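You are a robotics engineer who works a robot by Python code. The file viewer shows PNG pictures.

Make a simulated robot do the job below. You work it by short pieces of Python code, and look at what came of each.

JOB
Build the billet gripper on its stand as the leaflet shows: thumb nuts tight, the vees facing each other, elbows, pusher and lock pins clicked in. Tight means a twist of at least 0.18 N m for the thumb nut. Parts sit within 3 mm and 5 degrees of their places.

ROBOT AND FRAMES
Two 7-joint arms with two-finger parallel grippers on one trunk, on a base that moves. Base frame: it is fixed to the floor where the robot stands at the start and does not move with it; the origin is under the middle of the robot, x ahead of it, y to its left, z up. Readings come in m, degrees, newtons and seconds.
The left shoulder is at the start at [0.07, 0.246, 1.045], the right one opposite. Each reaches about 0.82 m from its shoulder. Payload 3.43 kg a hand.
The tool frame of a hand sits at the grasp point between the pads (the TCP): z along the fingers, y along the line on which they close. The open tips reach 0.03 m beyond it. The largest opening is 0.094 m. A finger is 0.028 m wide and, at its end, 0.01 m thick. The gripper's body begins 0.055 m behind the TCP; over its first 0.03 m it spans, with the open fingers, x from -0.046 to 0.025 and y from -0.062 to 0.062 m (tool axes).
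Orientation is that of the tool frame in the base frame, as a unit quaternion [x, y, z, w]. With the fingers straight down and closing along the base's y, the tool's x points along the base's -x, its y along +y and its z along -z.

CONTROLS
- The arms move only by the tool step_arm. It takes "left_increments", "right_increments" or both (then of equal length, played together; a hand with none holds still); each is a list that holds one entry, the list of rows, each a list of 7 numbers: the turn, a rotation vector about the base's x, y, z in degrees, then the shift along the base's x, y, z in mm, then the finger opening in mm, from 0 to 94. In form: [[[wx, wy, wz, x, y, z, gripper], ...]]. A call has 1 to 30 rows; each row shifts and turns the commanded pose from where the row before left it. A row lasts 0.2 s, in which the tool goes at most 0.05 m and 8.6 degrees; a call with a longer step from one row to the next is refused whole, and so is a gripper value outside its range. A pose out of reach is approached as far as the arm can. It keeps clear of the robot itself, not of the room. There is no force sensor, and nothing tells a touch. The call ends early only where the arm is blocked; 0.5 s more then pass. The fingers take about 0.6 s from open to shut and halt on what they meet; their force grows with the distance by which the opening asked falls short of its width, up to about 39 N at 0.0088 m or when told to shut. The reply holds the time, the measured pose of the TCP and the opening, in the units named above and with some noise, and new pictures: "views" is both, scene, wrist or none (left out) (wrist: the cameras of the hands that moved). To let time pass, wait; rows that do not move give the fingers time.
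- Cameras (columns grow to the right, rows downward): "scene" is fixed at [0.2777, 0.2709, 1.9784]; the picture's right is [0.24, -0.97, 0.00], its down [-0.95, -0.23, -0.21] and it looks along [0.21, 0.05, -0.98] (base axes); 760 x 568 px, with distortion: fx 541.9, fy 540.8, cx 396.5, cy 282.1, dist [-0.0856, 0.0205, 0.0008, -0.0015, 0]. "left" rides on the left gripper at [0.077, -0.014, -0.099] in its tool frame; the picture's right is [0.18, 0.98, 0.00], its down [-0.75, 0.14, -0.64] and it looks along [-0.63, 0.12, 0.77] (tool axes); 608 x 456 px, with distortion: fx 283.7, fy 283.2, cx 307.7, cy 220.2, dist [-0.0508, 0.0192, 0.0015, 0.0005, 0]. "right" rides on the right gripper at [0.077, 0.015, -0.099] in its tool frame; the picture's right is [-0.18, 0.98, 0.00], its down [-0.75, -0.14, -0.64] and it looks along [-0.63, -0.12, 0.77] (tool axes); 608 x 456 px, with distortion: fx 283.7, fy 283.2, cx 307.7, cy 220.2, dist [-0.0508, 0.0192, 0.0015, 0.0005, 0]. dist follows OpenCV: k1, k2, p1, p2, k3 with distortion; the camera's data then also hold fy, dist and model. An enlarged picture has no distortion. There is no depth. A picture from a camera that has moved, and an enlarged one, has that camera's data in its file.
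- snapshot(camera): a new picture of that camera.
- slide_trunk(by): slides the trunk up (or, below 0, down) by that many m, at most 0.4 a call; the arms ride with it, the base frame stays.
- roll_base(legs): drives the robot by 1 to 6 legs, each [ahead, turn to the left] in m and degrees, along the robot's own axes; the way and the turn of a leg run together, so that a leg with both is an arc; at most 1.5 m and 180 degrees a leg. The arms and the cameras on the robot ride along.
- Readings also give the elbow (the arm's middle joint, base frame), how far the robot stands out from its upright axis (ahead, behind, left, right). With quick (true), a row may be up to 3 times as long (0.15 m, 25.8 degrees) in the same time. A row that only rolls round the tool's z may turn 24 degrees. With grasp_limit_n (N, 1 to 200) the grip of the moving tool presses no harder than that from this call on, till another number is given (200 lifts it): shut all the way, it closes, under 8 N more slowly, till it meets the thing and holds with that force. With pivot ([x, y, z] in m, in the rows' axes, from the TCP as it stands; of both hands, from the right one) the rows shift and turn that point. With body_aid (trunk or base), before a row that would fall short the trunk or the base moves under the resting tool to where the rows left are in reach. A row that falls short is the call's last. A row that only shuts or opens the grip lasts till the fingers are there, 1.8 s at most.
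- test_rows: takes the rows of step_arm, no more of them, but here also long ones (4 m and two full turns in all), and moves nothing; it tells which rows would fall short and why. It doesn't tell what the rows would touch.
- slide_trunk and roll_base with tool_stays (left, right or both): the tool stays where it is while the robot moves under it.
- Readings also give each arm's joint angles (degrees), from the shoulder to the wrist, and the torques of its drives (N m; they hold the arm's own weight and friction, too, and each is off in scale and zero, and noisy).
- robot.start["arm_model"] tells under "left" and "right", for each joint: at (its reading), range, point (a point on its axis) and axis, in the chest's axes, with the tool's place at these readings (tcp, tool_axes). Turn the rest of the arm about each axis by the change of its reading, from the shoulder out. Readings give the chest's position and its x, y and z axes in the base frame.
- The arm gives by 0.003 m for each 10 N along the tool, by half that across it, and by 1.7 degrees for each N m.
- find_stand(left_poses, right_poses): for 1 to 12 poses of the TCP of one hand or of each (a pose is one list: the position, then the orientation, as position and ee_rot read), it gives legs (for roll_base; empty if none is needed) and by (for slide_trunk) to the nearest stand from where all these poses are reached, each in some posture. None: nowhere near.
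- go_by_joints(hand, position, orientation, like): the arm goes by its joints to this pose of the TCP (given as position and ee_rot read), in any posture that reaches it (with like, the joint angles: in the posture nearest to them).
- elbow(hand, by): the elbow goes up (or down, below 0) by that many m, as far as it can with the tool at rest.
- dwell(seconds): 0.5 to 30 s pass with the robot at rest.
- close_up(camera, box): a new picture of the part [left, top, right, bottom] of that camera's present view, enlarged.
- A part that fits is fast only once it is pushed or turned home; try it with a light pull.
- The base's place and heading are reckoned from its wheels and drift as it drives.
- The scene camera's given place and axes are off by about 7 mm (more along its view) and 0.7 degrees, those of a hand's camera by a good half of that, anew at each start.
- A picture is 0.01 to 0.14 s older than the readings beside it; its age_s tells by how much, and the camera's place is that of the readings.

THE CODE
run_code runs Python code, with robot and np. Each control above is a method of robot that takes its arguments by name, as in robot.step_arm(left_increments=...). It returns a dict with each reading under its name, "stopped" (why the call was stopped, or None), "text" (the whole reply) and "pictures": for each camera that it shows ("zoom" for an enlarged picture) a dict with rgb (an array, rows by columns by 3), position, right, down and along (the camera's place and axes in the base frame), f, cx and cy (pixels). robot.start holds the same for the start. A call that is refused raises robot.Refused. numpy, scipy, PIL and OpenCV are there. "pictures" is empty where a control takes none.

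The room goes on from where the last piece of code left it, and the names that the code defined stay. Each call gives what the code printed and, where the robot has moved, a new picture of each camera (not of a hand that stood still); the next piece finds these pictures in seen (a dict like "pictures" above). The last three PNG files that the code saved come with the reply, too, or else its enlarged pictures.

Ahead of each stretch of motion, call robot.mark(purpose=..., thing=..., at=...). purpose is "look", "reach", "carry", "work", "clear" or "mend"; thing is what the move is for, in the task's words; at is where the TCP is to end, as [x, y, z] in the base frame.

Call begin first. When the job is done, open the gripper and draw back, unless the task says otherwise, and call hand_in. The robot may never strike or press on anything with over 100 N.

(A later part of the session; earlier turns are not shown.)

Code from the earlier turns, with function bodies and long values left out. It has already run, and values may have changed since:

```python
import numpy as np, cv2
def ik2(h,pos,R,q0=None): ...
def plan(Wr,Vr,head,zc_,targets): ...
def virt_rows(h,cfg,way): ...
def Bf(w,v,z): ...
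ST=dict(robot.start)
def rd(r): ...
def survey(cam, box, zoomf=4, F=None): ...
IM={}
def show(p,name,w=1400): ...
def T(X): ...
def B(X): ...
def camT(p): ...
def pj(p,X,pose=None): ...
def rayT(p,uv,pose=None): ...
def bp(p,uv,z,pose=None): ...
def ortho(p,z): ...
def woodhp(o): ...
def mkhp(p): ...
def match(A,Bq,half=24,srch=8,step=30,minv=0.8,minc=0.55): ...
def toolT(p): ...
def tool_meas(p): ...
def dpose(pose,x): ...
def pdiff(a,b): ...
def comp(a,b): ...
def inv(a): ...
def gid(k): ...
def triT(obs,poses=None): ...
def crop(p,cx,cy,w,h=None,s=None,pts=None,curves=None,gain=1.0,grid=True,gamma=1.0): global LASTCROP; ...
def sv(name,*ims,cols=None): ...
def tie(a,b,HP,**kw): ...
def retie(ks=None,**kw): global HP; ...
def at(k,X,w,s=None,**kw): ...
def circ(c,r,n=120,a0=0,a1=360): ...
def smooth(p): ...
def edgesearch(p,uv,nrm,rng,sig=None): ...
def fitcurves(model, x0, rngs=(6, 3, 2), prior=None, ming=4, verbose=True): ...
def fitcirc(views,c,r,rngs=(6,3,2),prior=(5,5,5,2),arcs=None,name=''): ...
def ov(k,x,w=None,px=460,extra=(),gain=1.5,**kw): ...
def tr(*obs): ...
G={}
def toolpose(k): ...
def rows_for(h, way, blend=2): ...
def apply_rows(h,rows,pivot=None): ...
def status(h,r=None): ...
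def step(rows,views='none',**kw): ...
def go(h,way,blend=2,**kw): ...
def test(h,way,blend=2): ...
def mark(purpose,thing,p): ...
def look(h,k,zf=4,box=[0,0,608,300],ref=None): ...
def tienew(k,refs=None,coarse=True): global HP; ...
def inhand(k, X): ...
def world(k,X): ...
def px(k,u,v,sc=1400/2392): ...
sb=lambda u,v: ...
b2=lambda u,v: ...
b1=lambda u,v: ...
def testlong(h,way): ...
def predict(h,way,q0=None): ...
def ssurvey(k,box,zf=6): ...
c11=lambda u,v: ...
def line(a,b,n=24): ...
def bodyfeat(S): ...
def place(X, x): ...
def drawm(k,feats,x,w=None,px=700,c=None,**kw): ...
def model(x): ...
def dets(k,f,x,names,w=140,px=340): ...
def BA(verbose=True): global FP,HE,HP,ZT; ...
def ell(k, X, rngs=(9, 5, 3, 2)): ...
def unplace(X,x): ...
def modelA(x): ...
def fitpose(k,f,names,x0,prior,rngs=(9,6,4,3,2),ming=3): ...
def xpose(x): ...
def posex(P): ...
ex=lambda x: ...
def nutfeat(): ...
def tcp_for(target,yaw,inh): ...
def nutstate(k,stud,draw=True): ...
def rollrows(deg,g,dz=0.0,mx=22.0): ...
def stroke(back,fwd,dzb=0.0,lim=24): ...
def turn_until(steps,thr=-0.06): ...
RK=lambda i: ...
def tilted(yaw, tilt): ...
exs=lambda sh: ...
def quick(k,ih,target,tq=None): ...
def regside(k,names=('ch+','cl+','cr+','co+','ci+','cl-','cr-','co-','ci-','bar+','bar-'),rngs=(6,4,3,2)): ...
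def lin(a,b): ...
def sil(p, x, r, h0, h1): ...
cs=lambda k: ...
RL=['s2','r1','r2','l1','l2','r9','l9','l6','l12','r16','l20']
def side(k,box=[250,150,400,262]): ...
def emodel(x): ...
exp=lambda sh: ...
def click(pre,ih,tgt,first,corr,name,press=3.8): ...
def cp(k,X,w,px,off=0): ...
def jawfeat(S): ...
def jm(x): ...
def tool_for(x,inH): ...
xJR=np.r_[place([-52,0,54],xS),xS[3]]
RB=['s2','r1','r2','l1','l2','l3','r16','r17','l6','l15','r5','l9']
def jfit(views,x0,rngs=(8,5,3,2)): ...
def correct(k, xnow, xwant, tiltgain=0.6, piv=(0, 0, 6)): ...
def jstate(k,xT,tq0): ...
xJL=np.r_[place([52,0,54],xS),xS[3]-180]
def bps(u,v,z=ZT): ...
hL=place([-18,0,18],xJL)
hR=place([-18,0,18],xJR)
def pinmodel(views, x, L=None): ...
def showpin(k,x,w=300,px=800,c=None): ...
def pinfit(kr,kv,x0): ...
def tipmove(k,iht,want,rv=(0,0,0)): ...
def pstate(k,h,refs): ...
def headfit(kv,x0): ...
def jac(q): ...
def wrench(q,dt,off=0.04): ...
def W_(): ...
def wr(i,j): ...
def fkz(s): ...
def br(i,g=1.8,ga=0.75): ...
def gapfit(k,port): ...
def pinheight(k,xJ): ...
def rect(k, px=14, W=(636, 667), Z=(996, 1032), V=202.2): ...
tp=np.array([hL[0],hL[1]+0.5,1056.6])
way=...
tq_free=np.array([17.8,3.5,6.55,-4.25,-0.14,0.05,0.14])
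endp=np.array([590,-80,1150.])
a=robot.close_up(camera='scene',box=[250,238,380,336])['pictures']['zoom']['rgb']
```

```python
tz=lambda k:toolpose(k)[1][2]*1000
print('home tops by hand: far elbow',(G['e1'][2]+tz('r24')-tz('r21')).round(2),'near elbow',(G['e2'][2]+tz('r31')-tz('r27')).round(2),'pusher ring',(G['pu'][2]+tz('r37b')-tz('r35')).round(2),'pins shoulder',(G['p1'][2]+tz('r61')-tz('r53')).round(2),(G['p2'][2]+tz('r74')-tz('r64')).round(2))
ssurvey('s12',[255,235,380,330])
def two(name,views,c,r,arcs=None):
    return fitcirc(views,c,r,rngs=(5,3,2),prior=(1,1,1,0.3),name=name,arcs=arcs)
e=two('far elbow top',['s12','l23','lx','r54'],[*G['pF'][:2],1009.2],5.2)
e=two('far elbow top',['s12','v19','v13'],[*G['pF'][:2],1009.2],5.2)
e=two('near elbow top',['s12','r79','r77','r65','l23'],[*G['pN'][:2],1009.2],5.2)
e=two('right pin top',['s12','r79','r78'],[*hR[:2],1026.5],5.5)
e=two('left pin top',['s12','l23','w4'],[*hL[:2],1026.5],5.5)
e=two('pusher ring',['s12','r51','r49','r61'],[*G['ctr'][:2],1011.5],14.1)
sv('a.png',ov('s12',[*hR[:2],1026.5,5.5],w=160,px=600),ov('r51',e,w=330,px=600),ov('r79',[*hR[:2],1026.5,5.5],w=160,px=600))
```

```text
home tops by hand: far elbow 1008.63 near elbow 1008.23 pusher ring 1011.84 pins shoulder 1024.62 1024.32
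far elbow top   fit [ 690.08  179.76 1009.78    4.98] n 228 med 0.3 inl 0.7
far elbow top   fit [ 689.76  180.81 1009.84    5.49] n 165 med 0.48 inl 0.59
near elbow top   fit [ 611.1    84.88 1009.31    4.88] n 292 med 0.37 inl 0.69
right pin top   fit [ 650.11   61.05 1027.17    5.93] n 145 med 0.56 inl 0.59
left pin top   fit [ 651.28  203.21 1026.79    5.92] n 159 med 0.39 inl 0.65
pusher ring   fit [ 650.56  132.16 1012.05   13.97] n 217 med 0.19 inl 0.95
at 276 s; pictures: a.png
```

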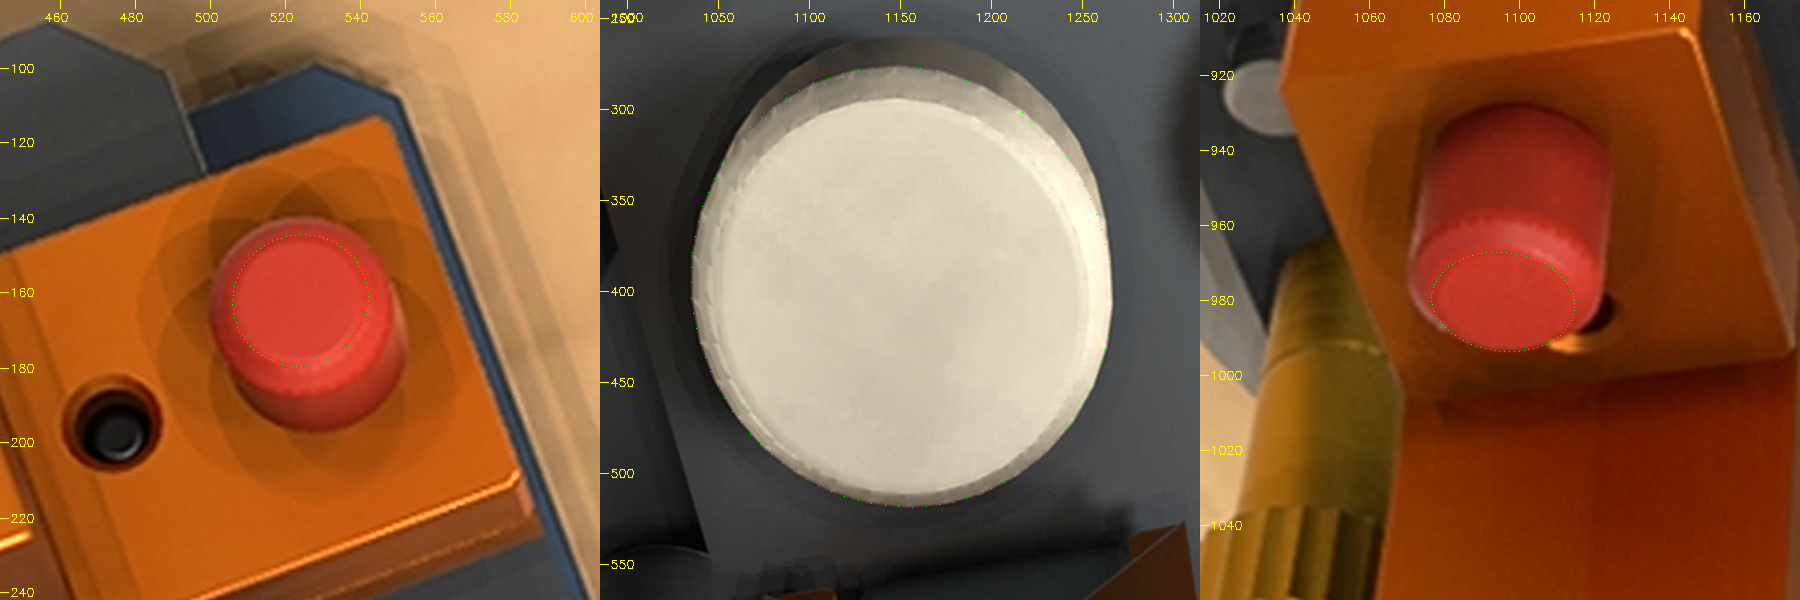

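```python
def etop(k,port,z0=1009.0):
    p=IM[k]; cam=p['pose'][1]*1000; az=np.degrees(np.arctan2(cam[1]-port[1],cam[0]-port[0]))
    def m(x): return [(p,None,circ([port[0],port[1],x[0]-2],7.0,24,az+135,az+225)*1e-3),(p,None,circ([port[0],port[1],x[0]-2],7.0,24,az-40,az+40)*1e-3)]
    x=fitcurves(m,[z0],rngs=(5,3,2),prior=[2],ming=1,verbose=False)
    el=np.degrees(np.arctan2(cam[2]-z0,np.hypot(*(cam[:2]-port[:2]))))
    print(k,'elev',el.round(0),'az',az.round(0),'top',x.round(2))
    return ov(k,[port[0],port[1],x[0]-2,7.0],px=440,extra=[[port[0],port[1],x[0],5.0],[port[0],port[1],985.4,9.0]],gain=2.2,gamma=0.7)
def vis(k,port):
    u=pj(IM[k],np.array([*port[:2],1008])*1e-3); H,W=IM[k]['rgb'].shape[:2]; return 0<u[0]<W and 0<u[1]<H
ims=[]
print('far')
for k in ['r24','r25','r37b','r54','v13','v19']:
    if vis(k,G['pF']): ims.append(etop(k,G['pF'][:3]))
print('near')
for k in ['r31','r32','r36','r65','r77','r79']:
    if vis(k,G['pN']): ims.append(etop(k,G['pN'][:3]))
sv('a.png',*ims,cols=4)
```

```text
far
r24 elev 55.0 az 168.0 top [1008.81]
r25 elev 56.0 az 167.0 top [1008.82]
r37b elev 45.0 az -164.0 top [1009.36]
r54 elev 65.0 az -137.0 top [1009.05]
v13 elev 21.0 az 95.0 top [1010.02]
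v19 elev 21.0 az 95.0 top [1009.91]
near
r31 elev 55.0 az 167.0 top [1008.78]
r32 elev 55.0 az 167.0 top [1008.79]
r36 elev 61.0 az 118.0 top [1008.98]
r65 elev 58.0 az -78.0 top [1008.95]
r77 elev 53.0 az -77.0 top [1009.09]
r79 elev 44.0 az -100.0 top [1009.9]
at 276 s; pictures: a.png
```

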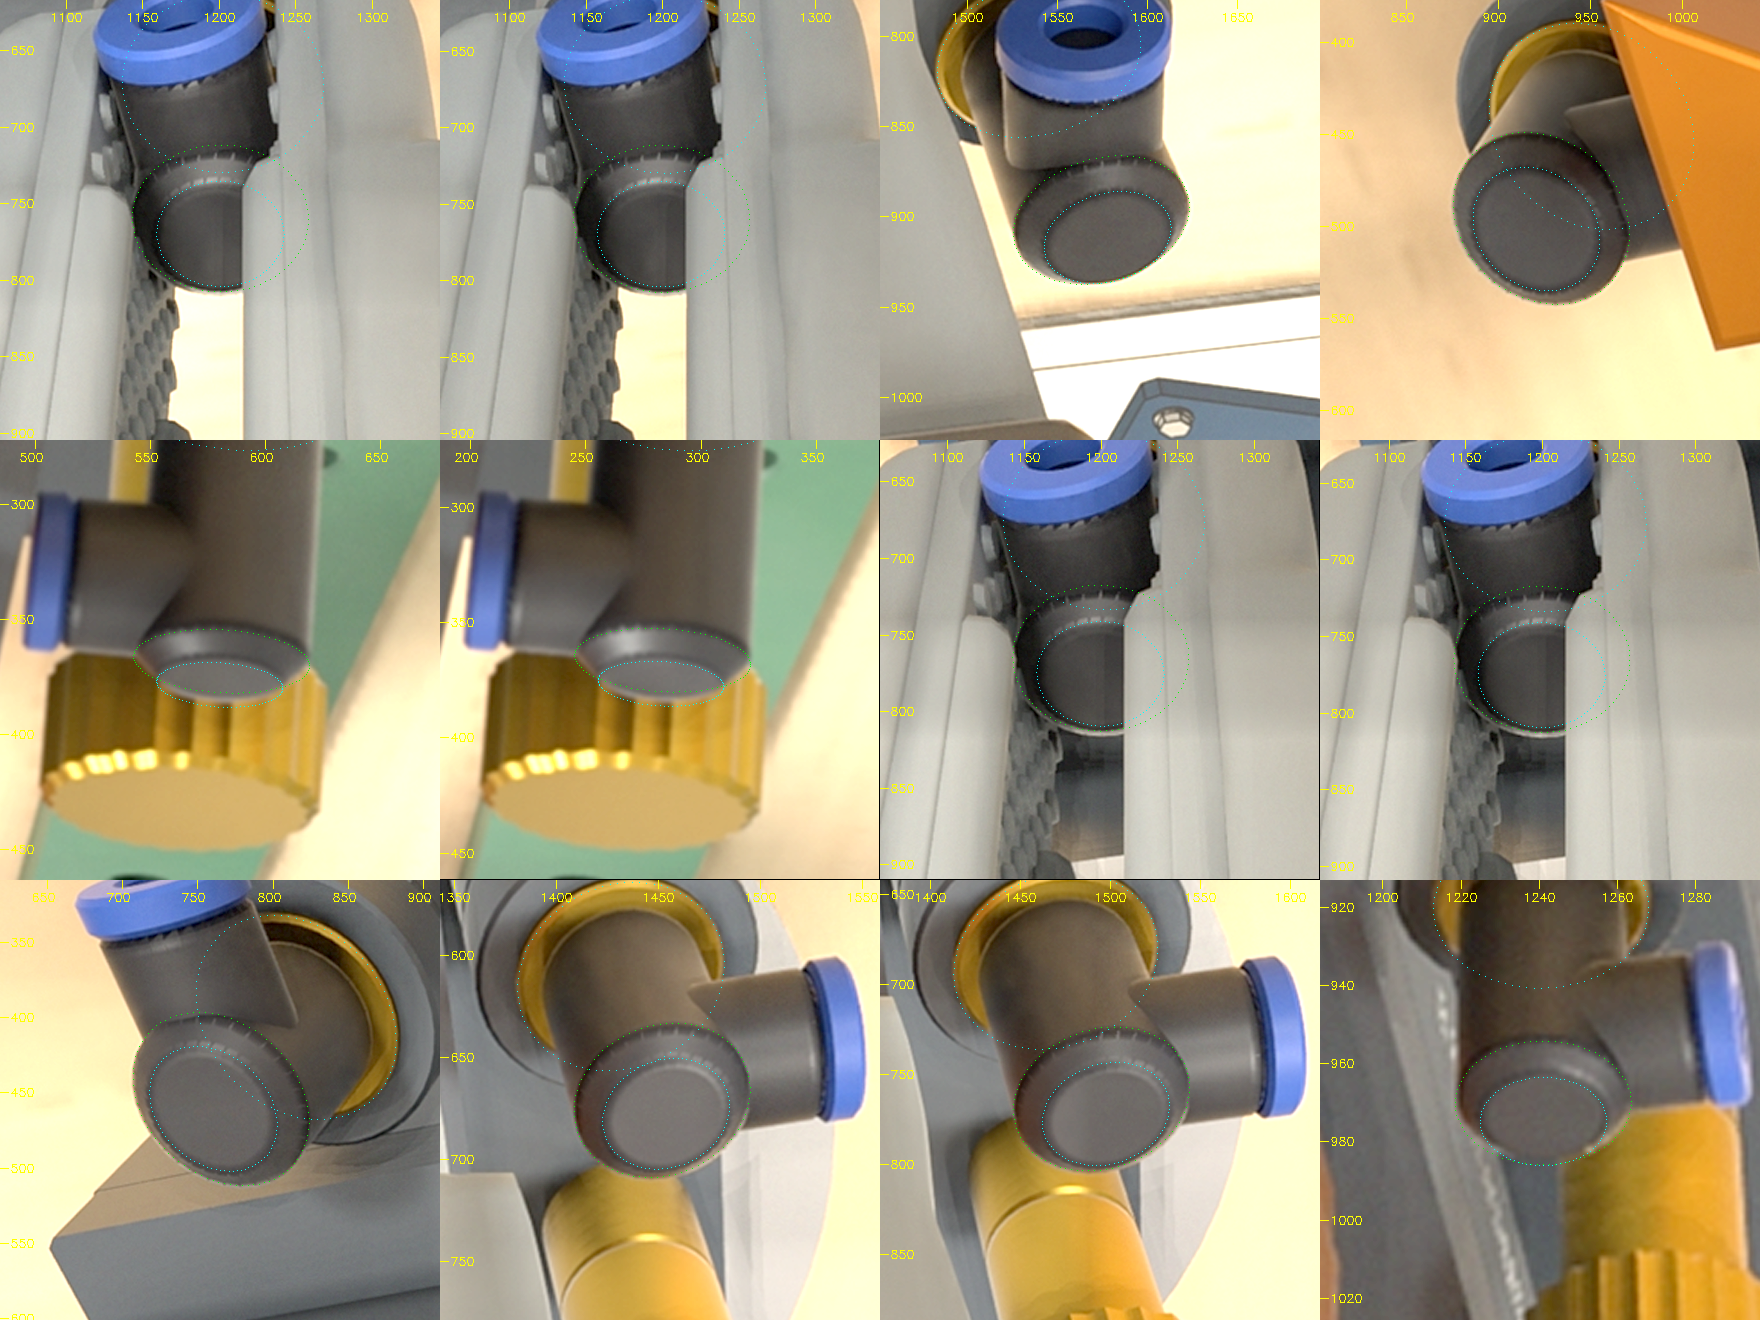

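Request:
hand_in()

```text
Handed in.
```

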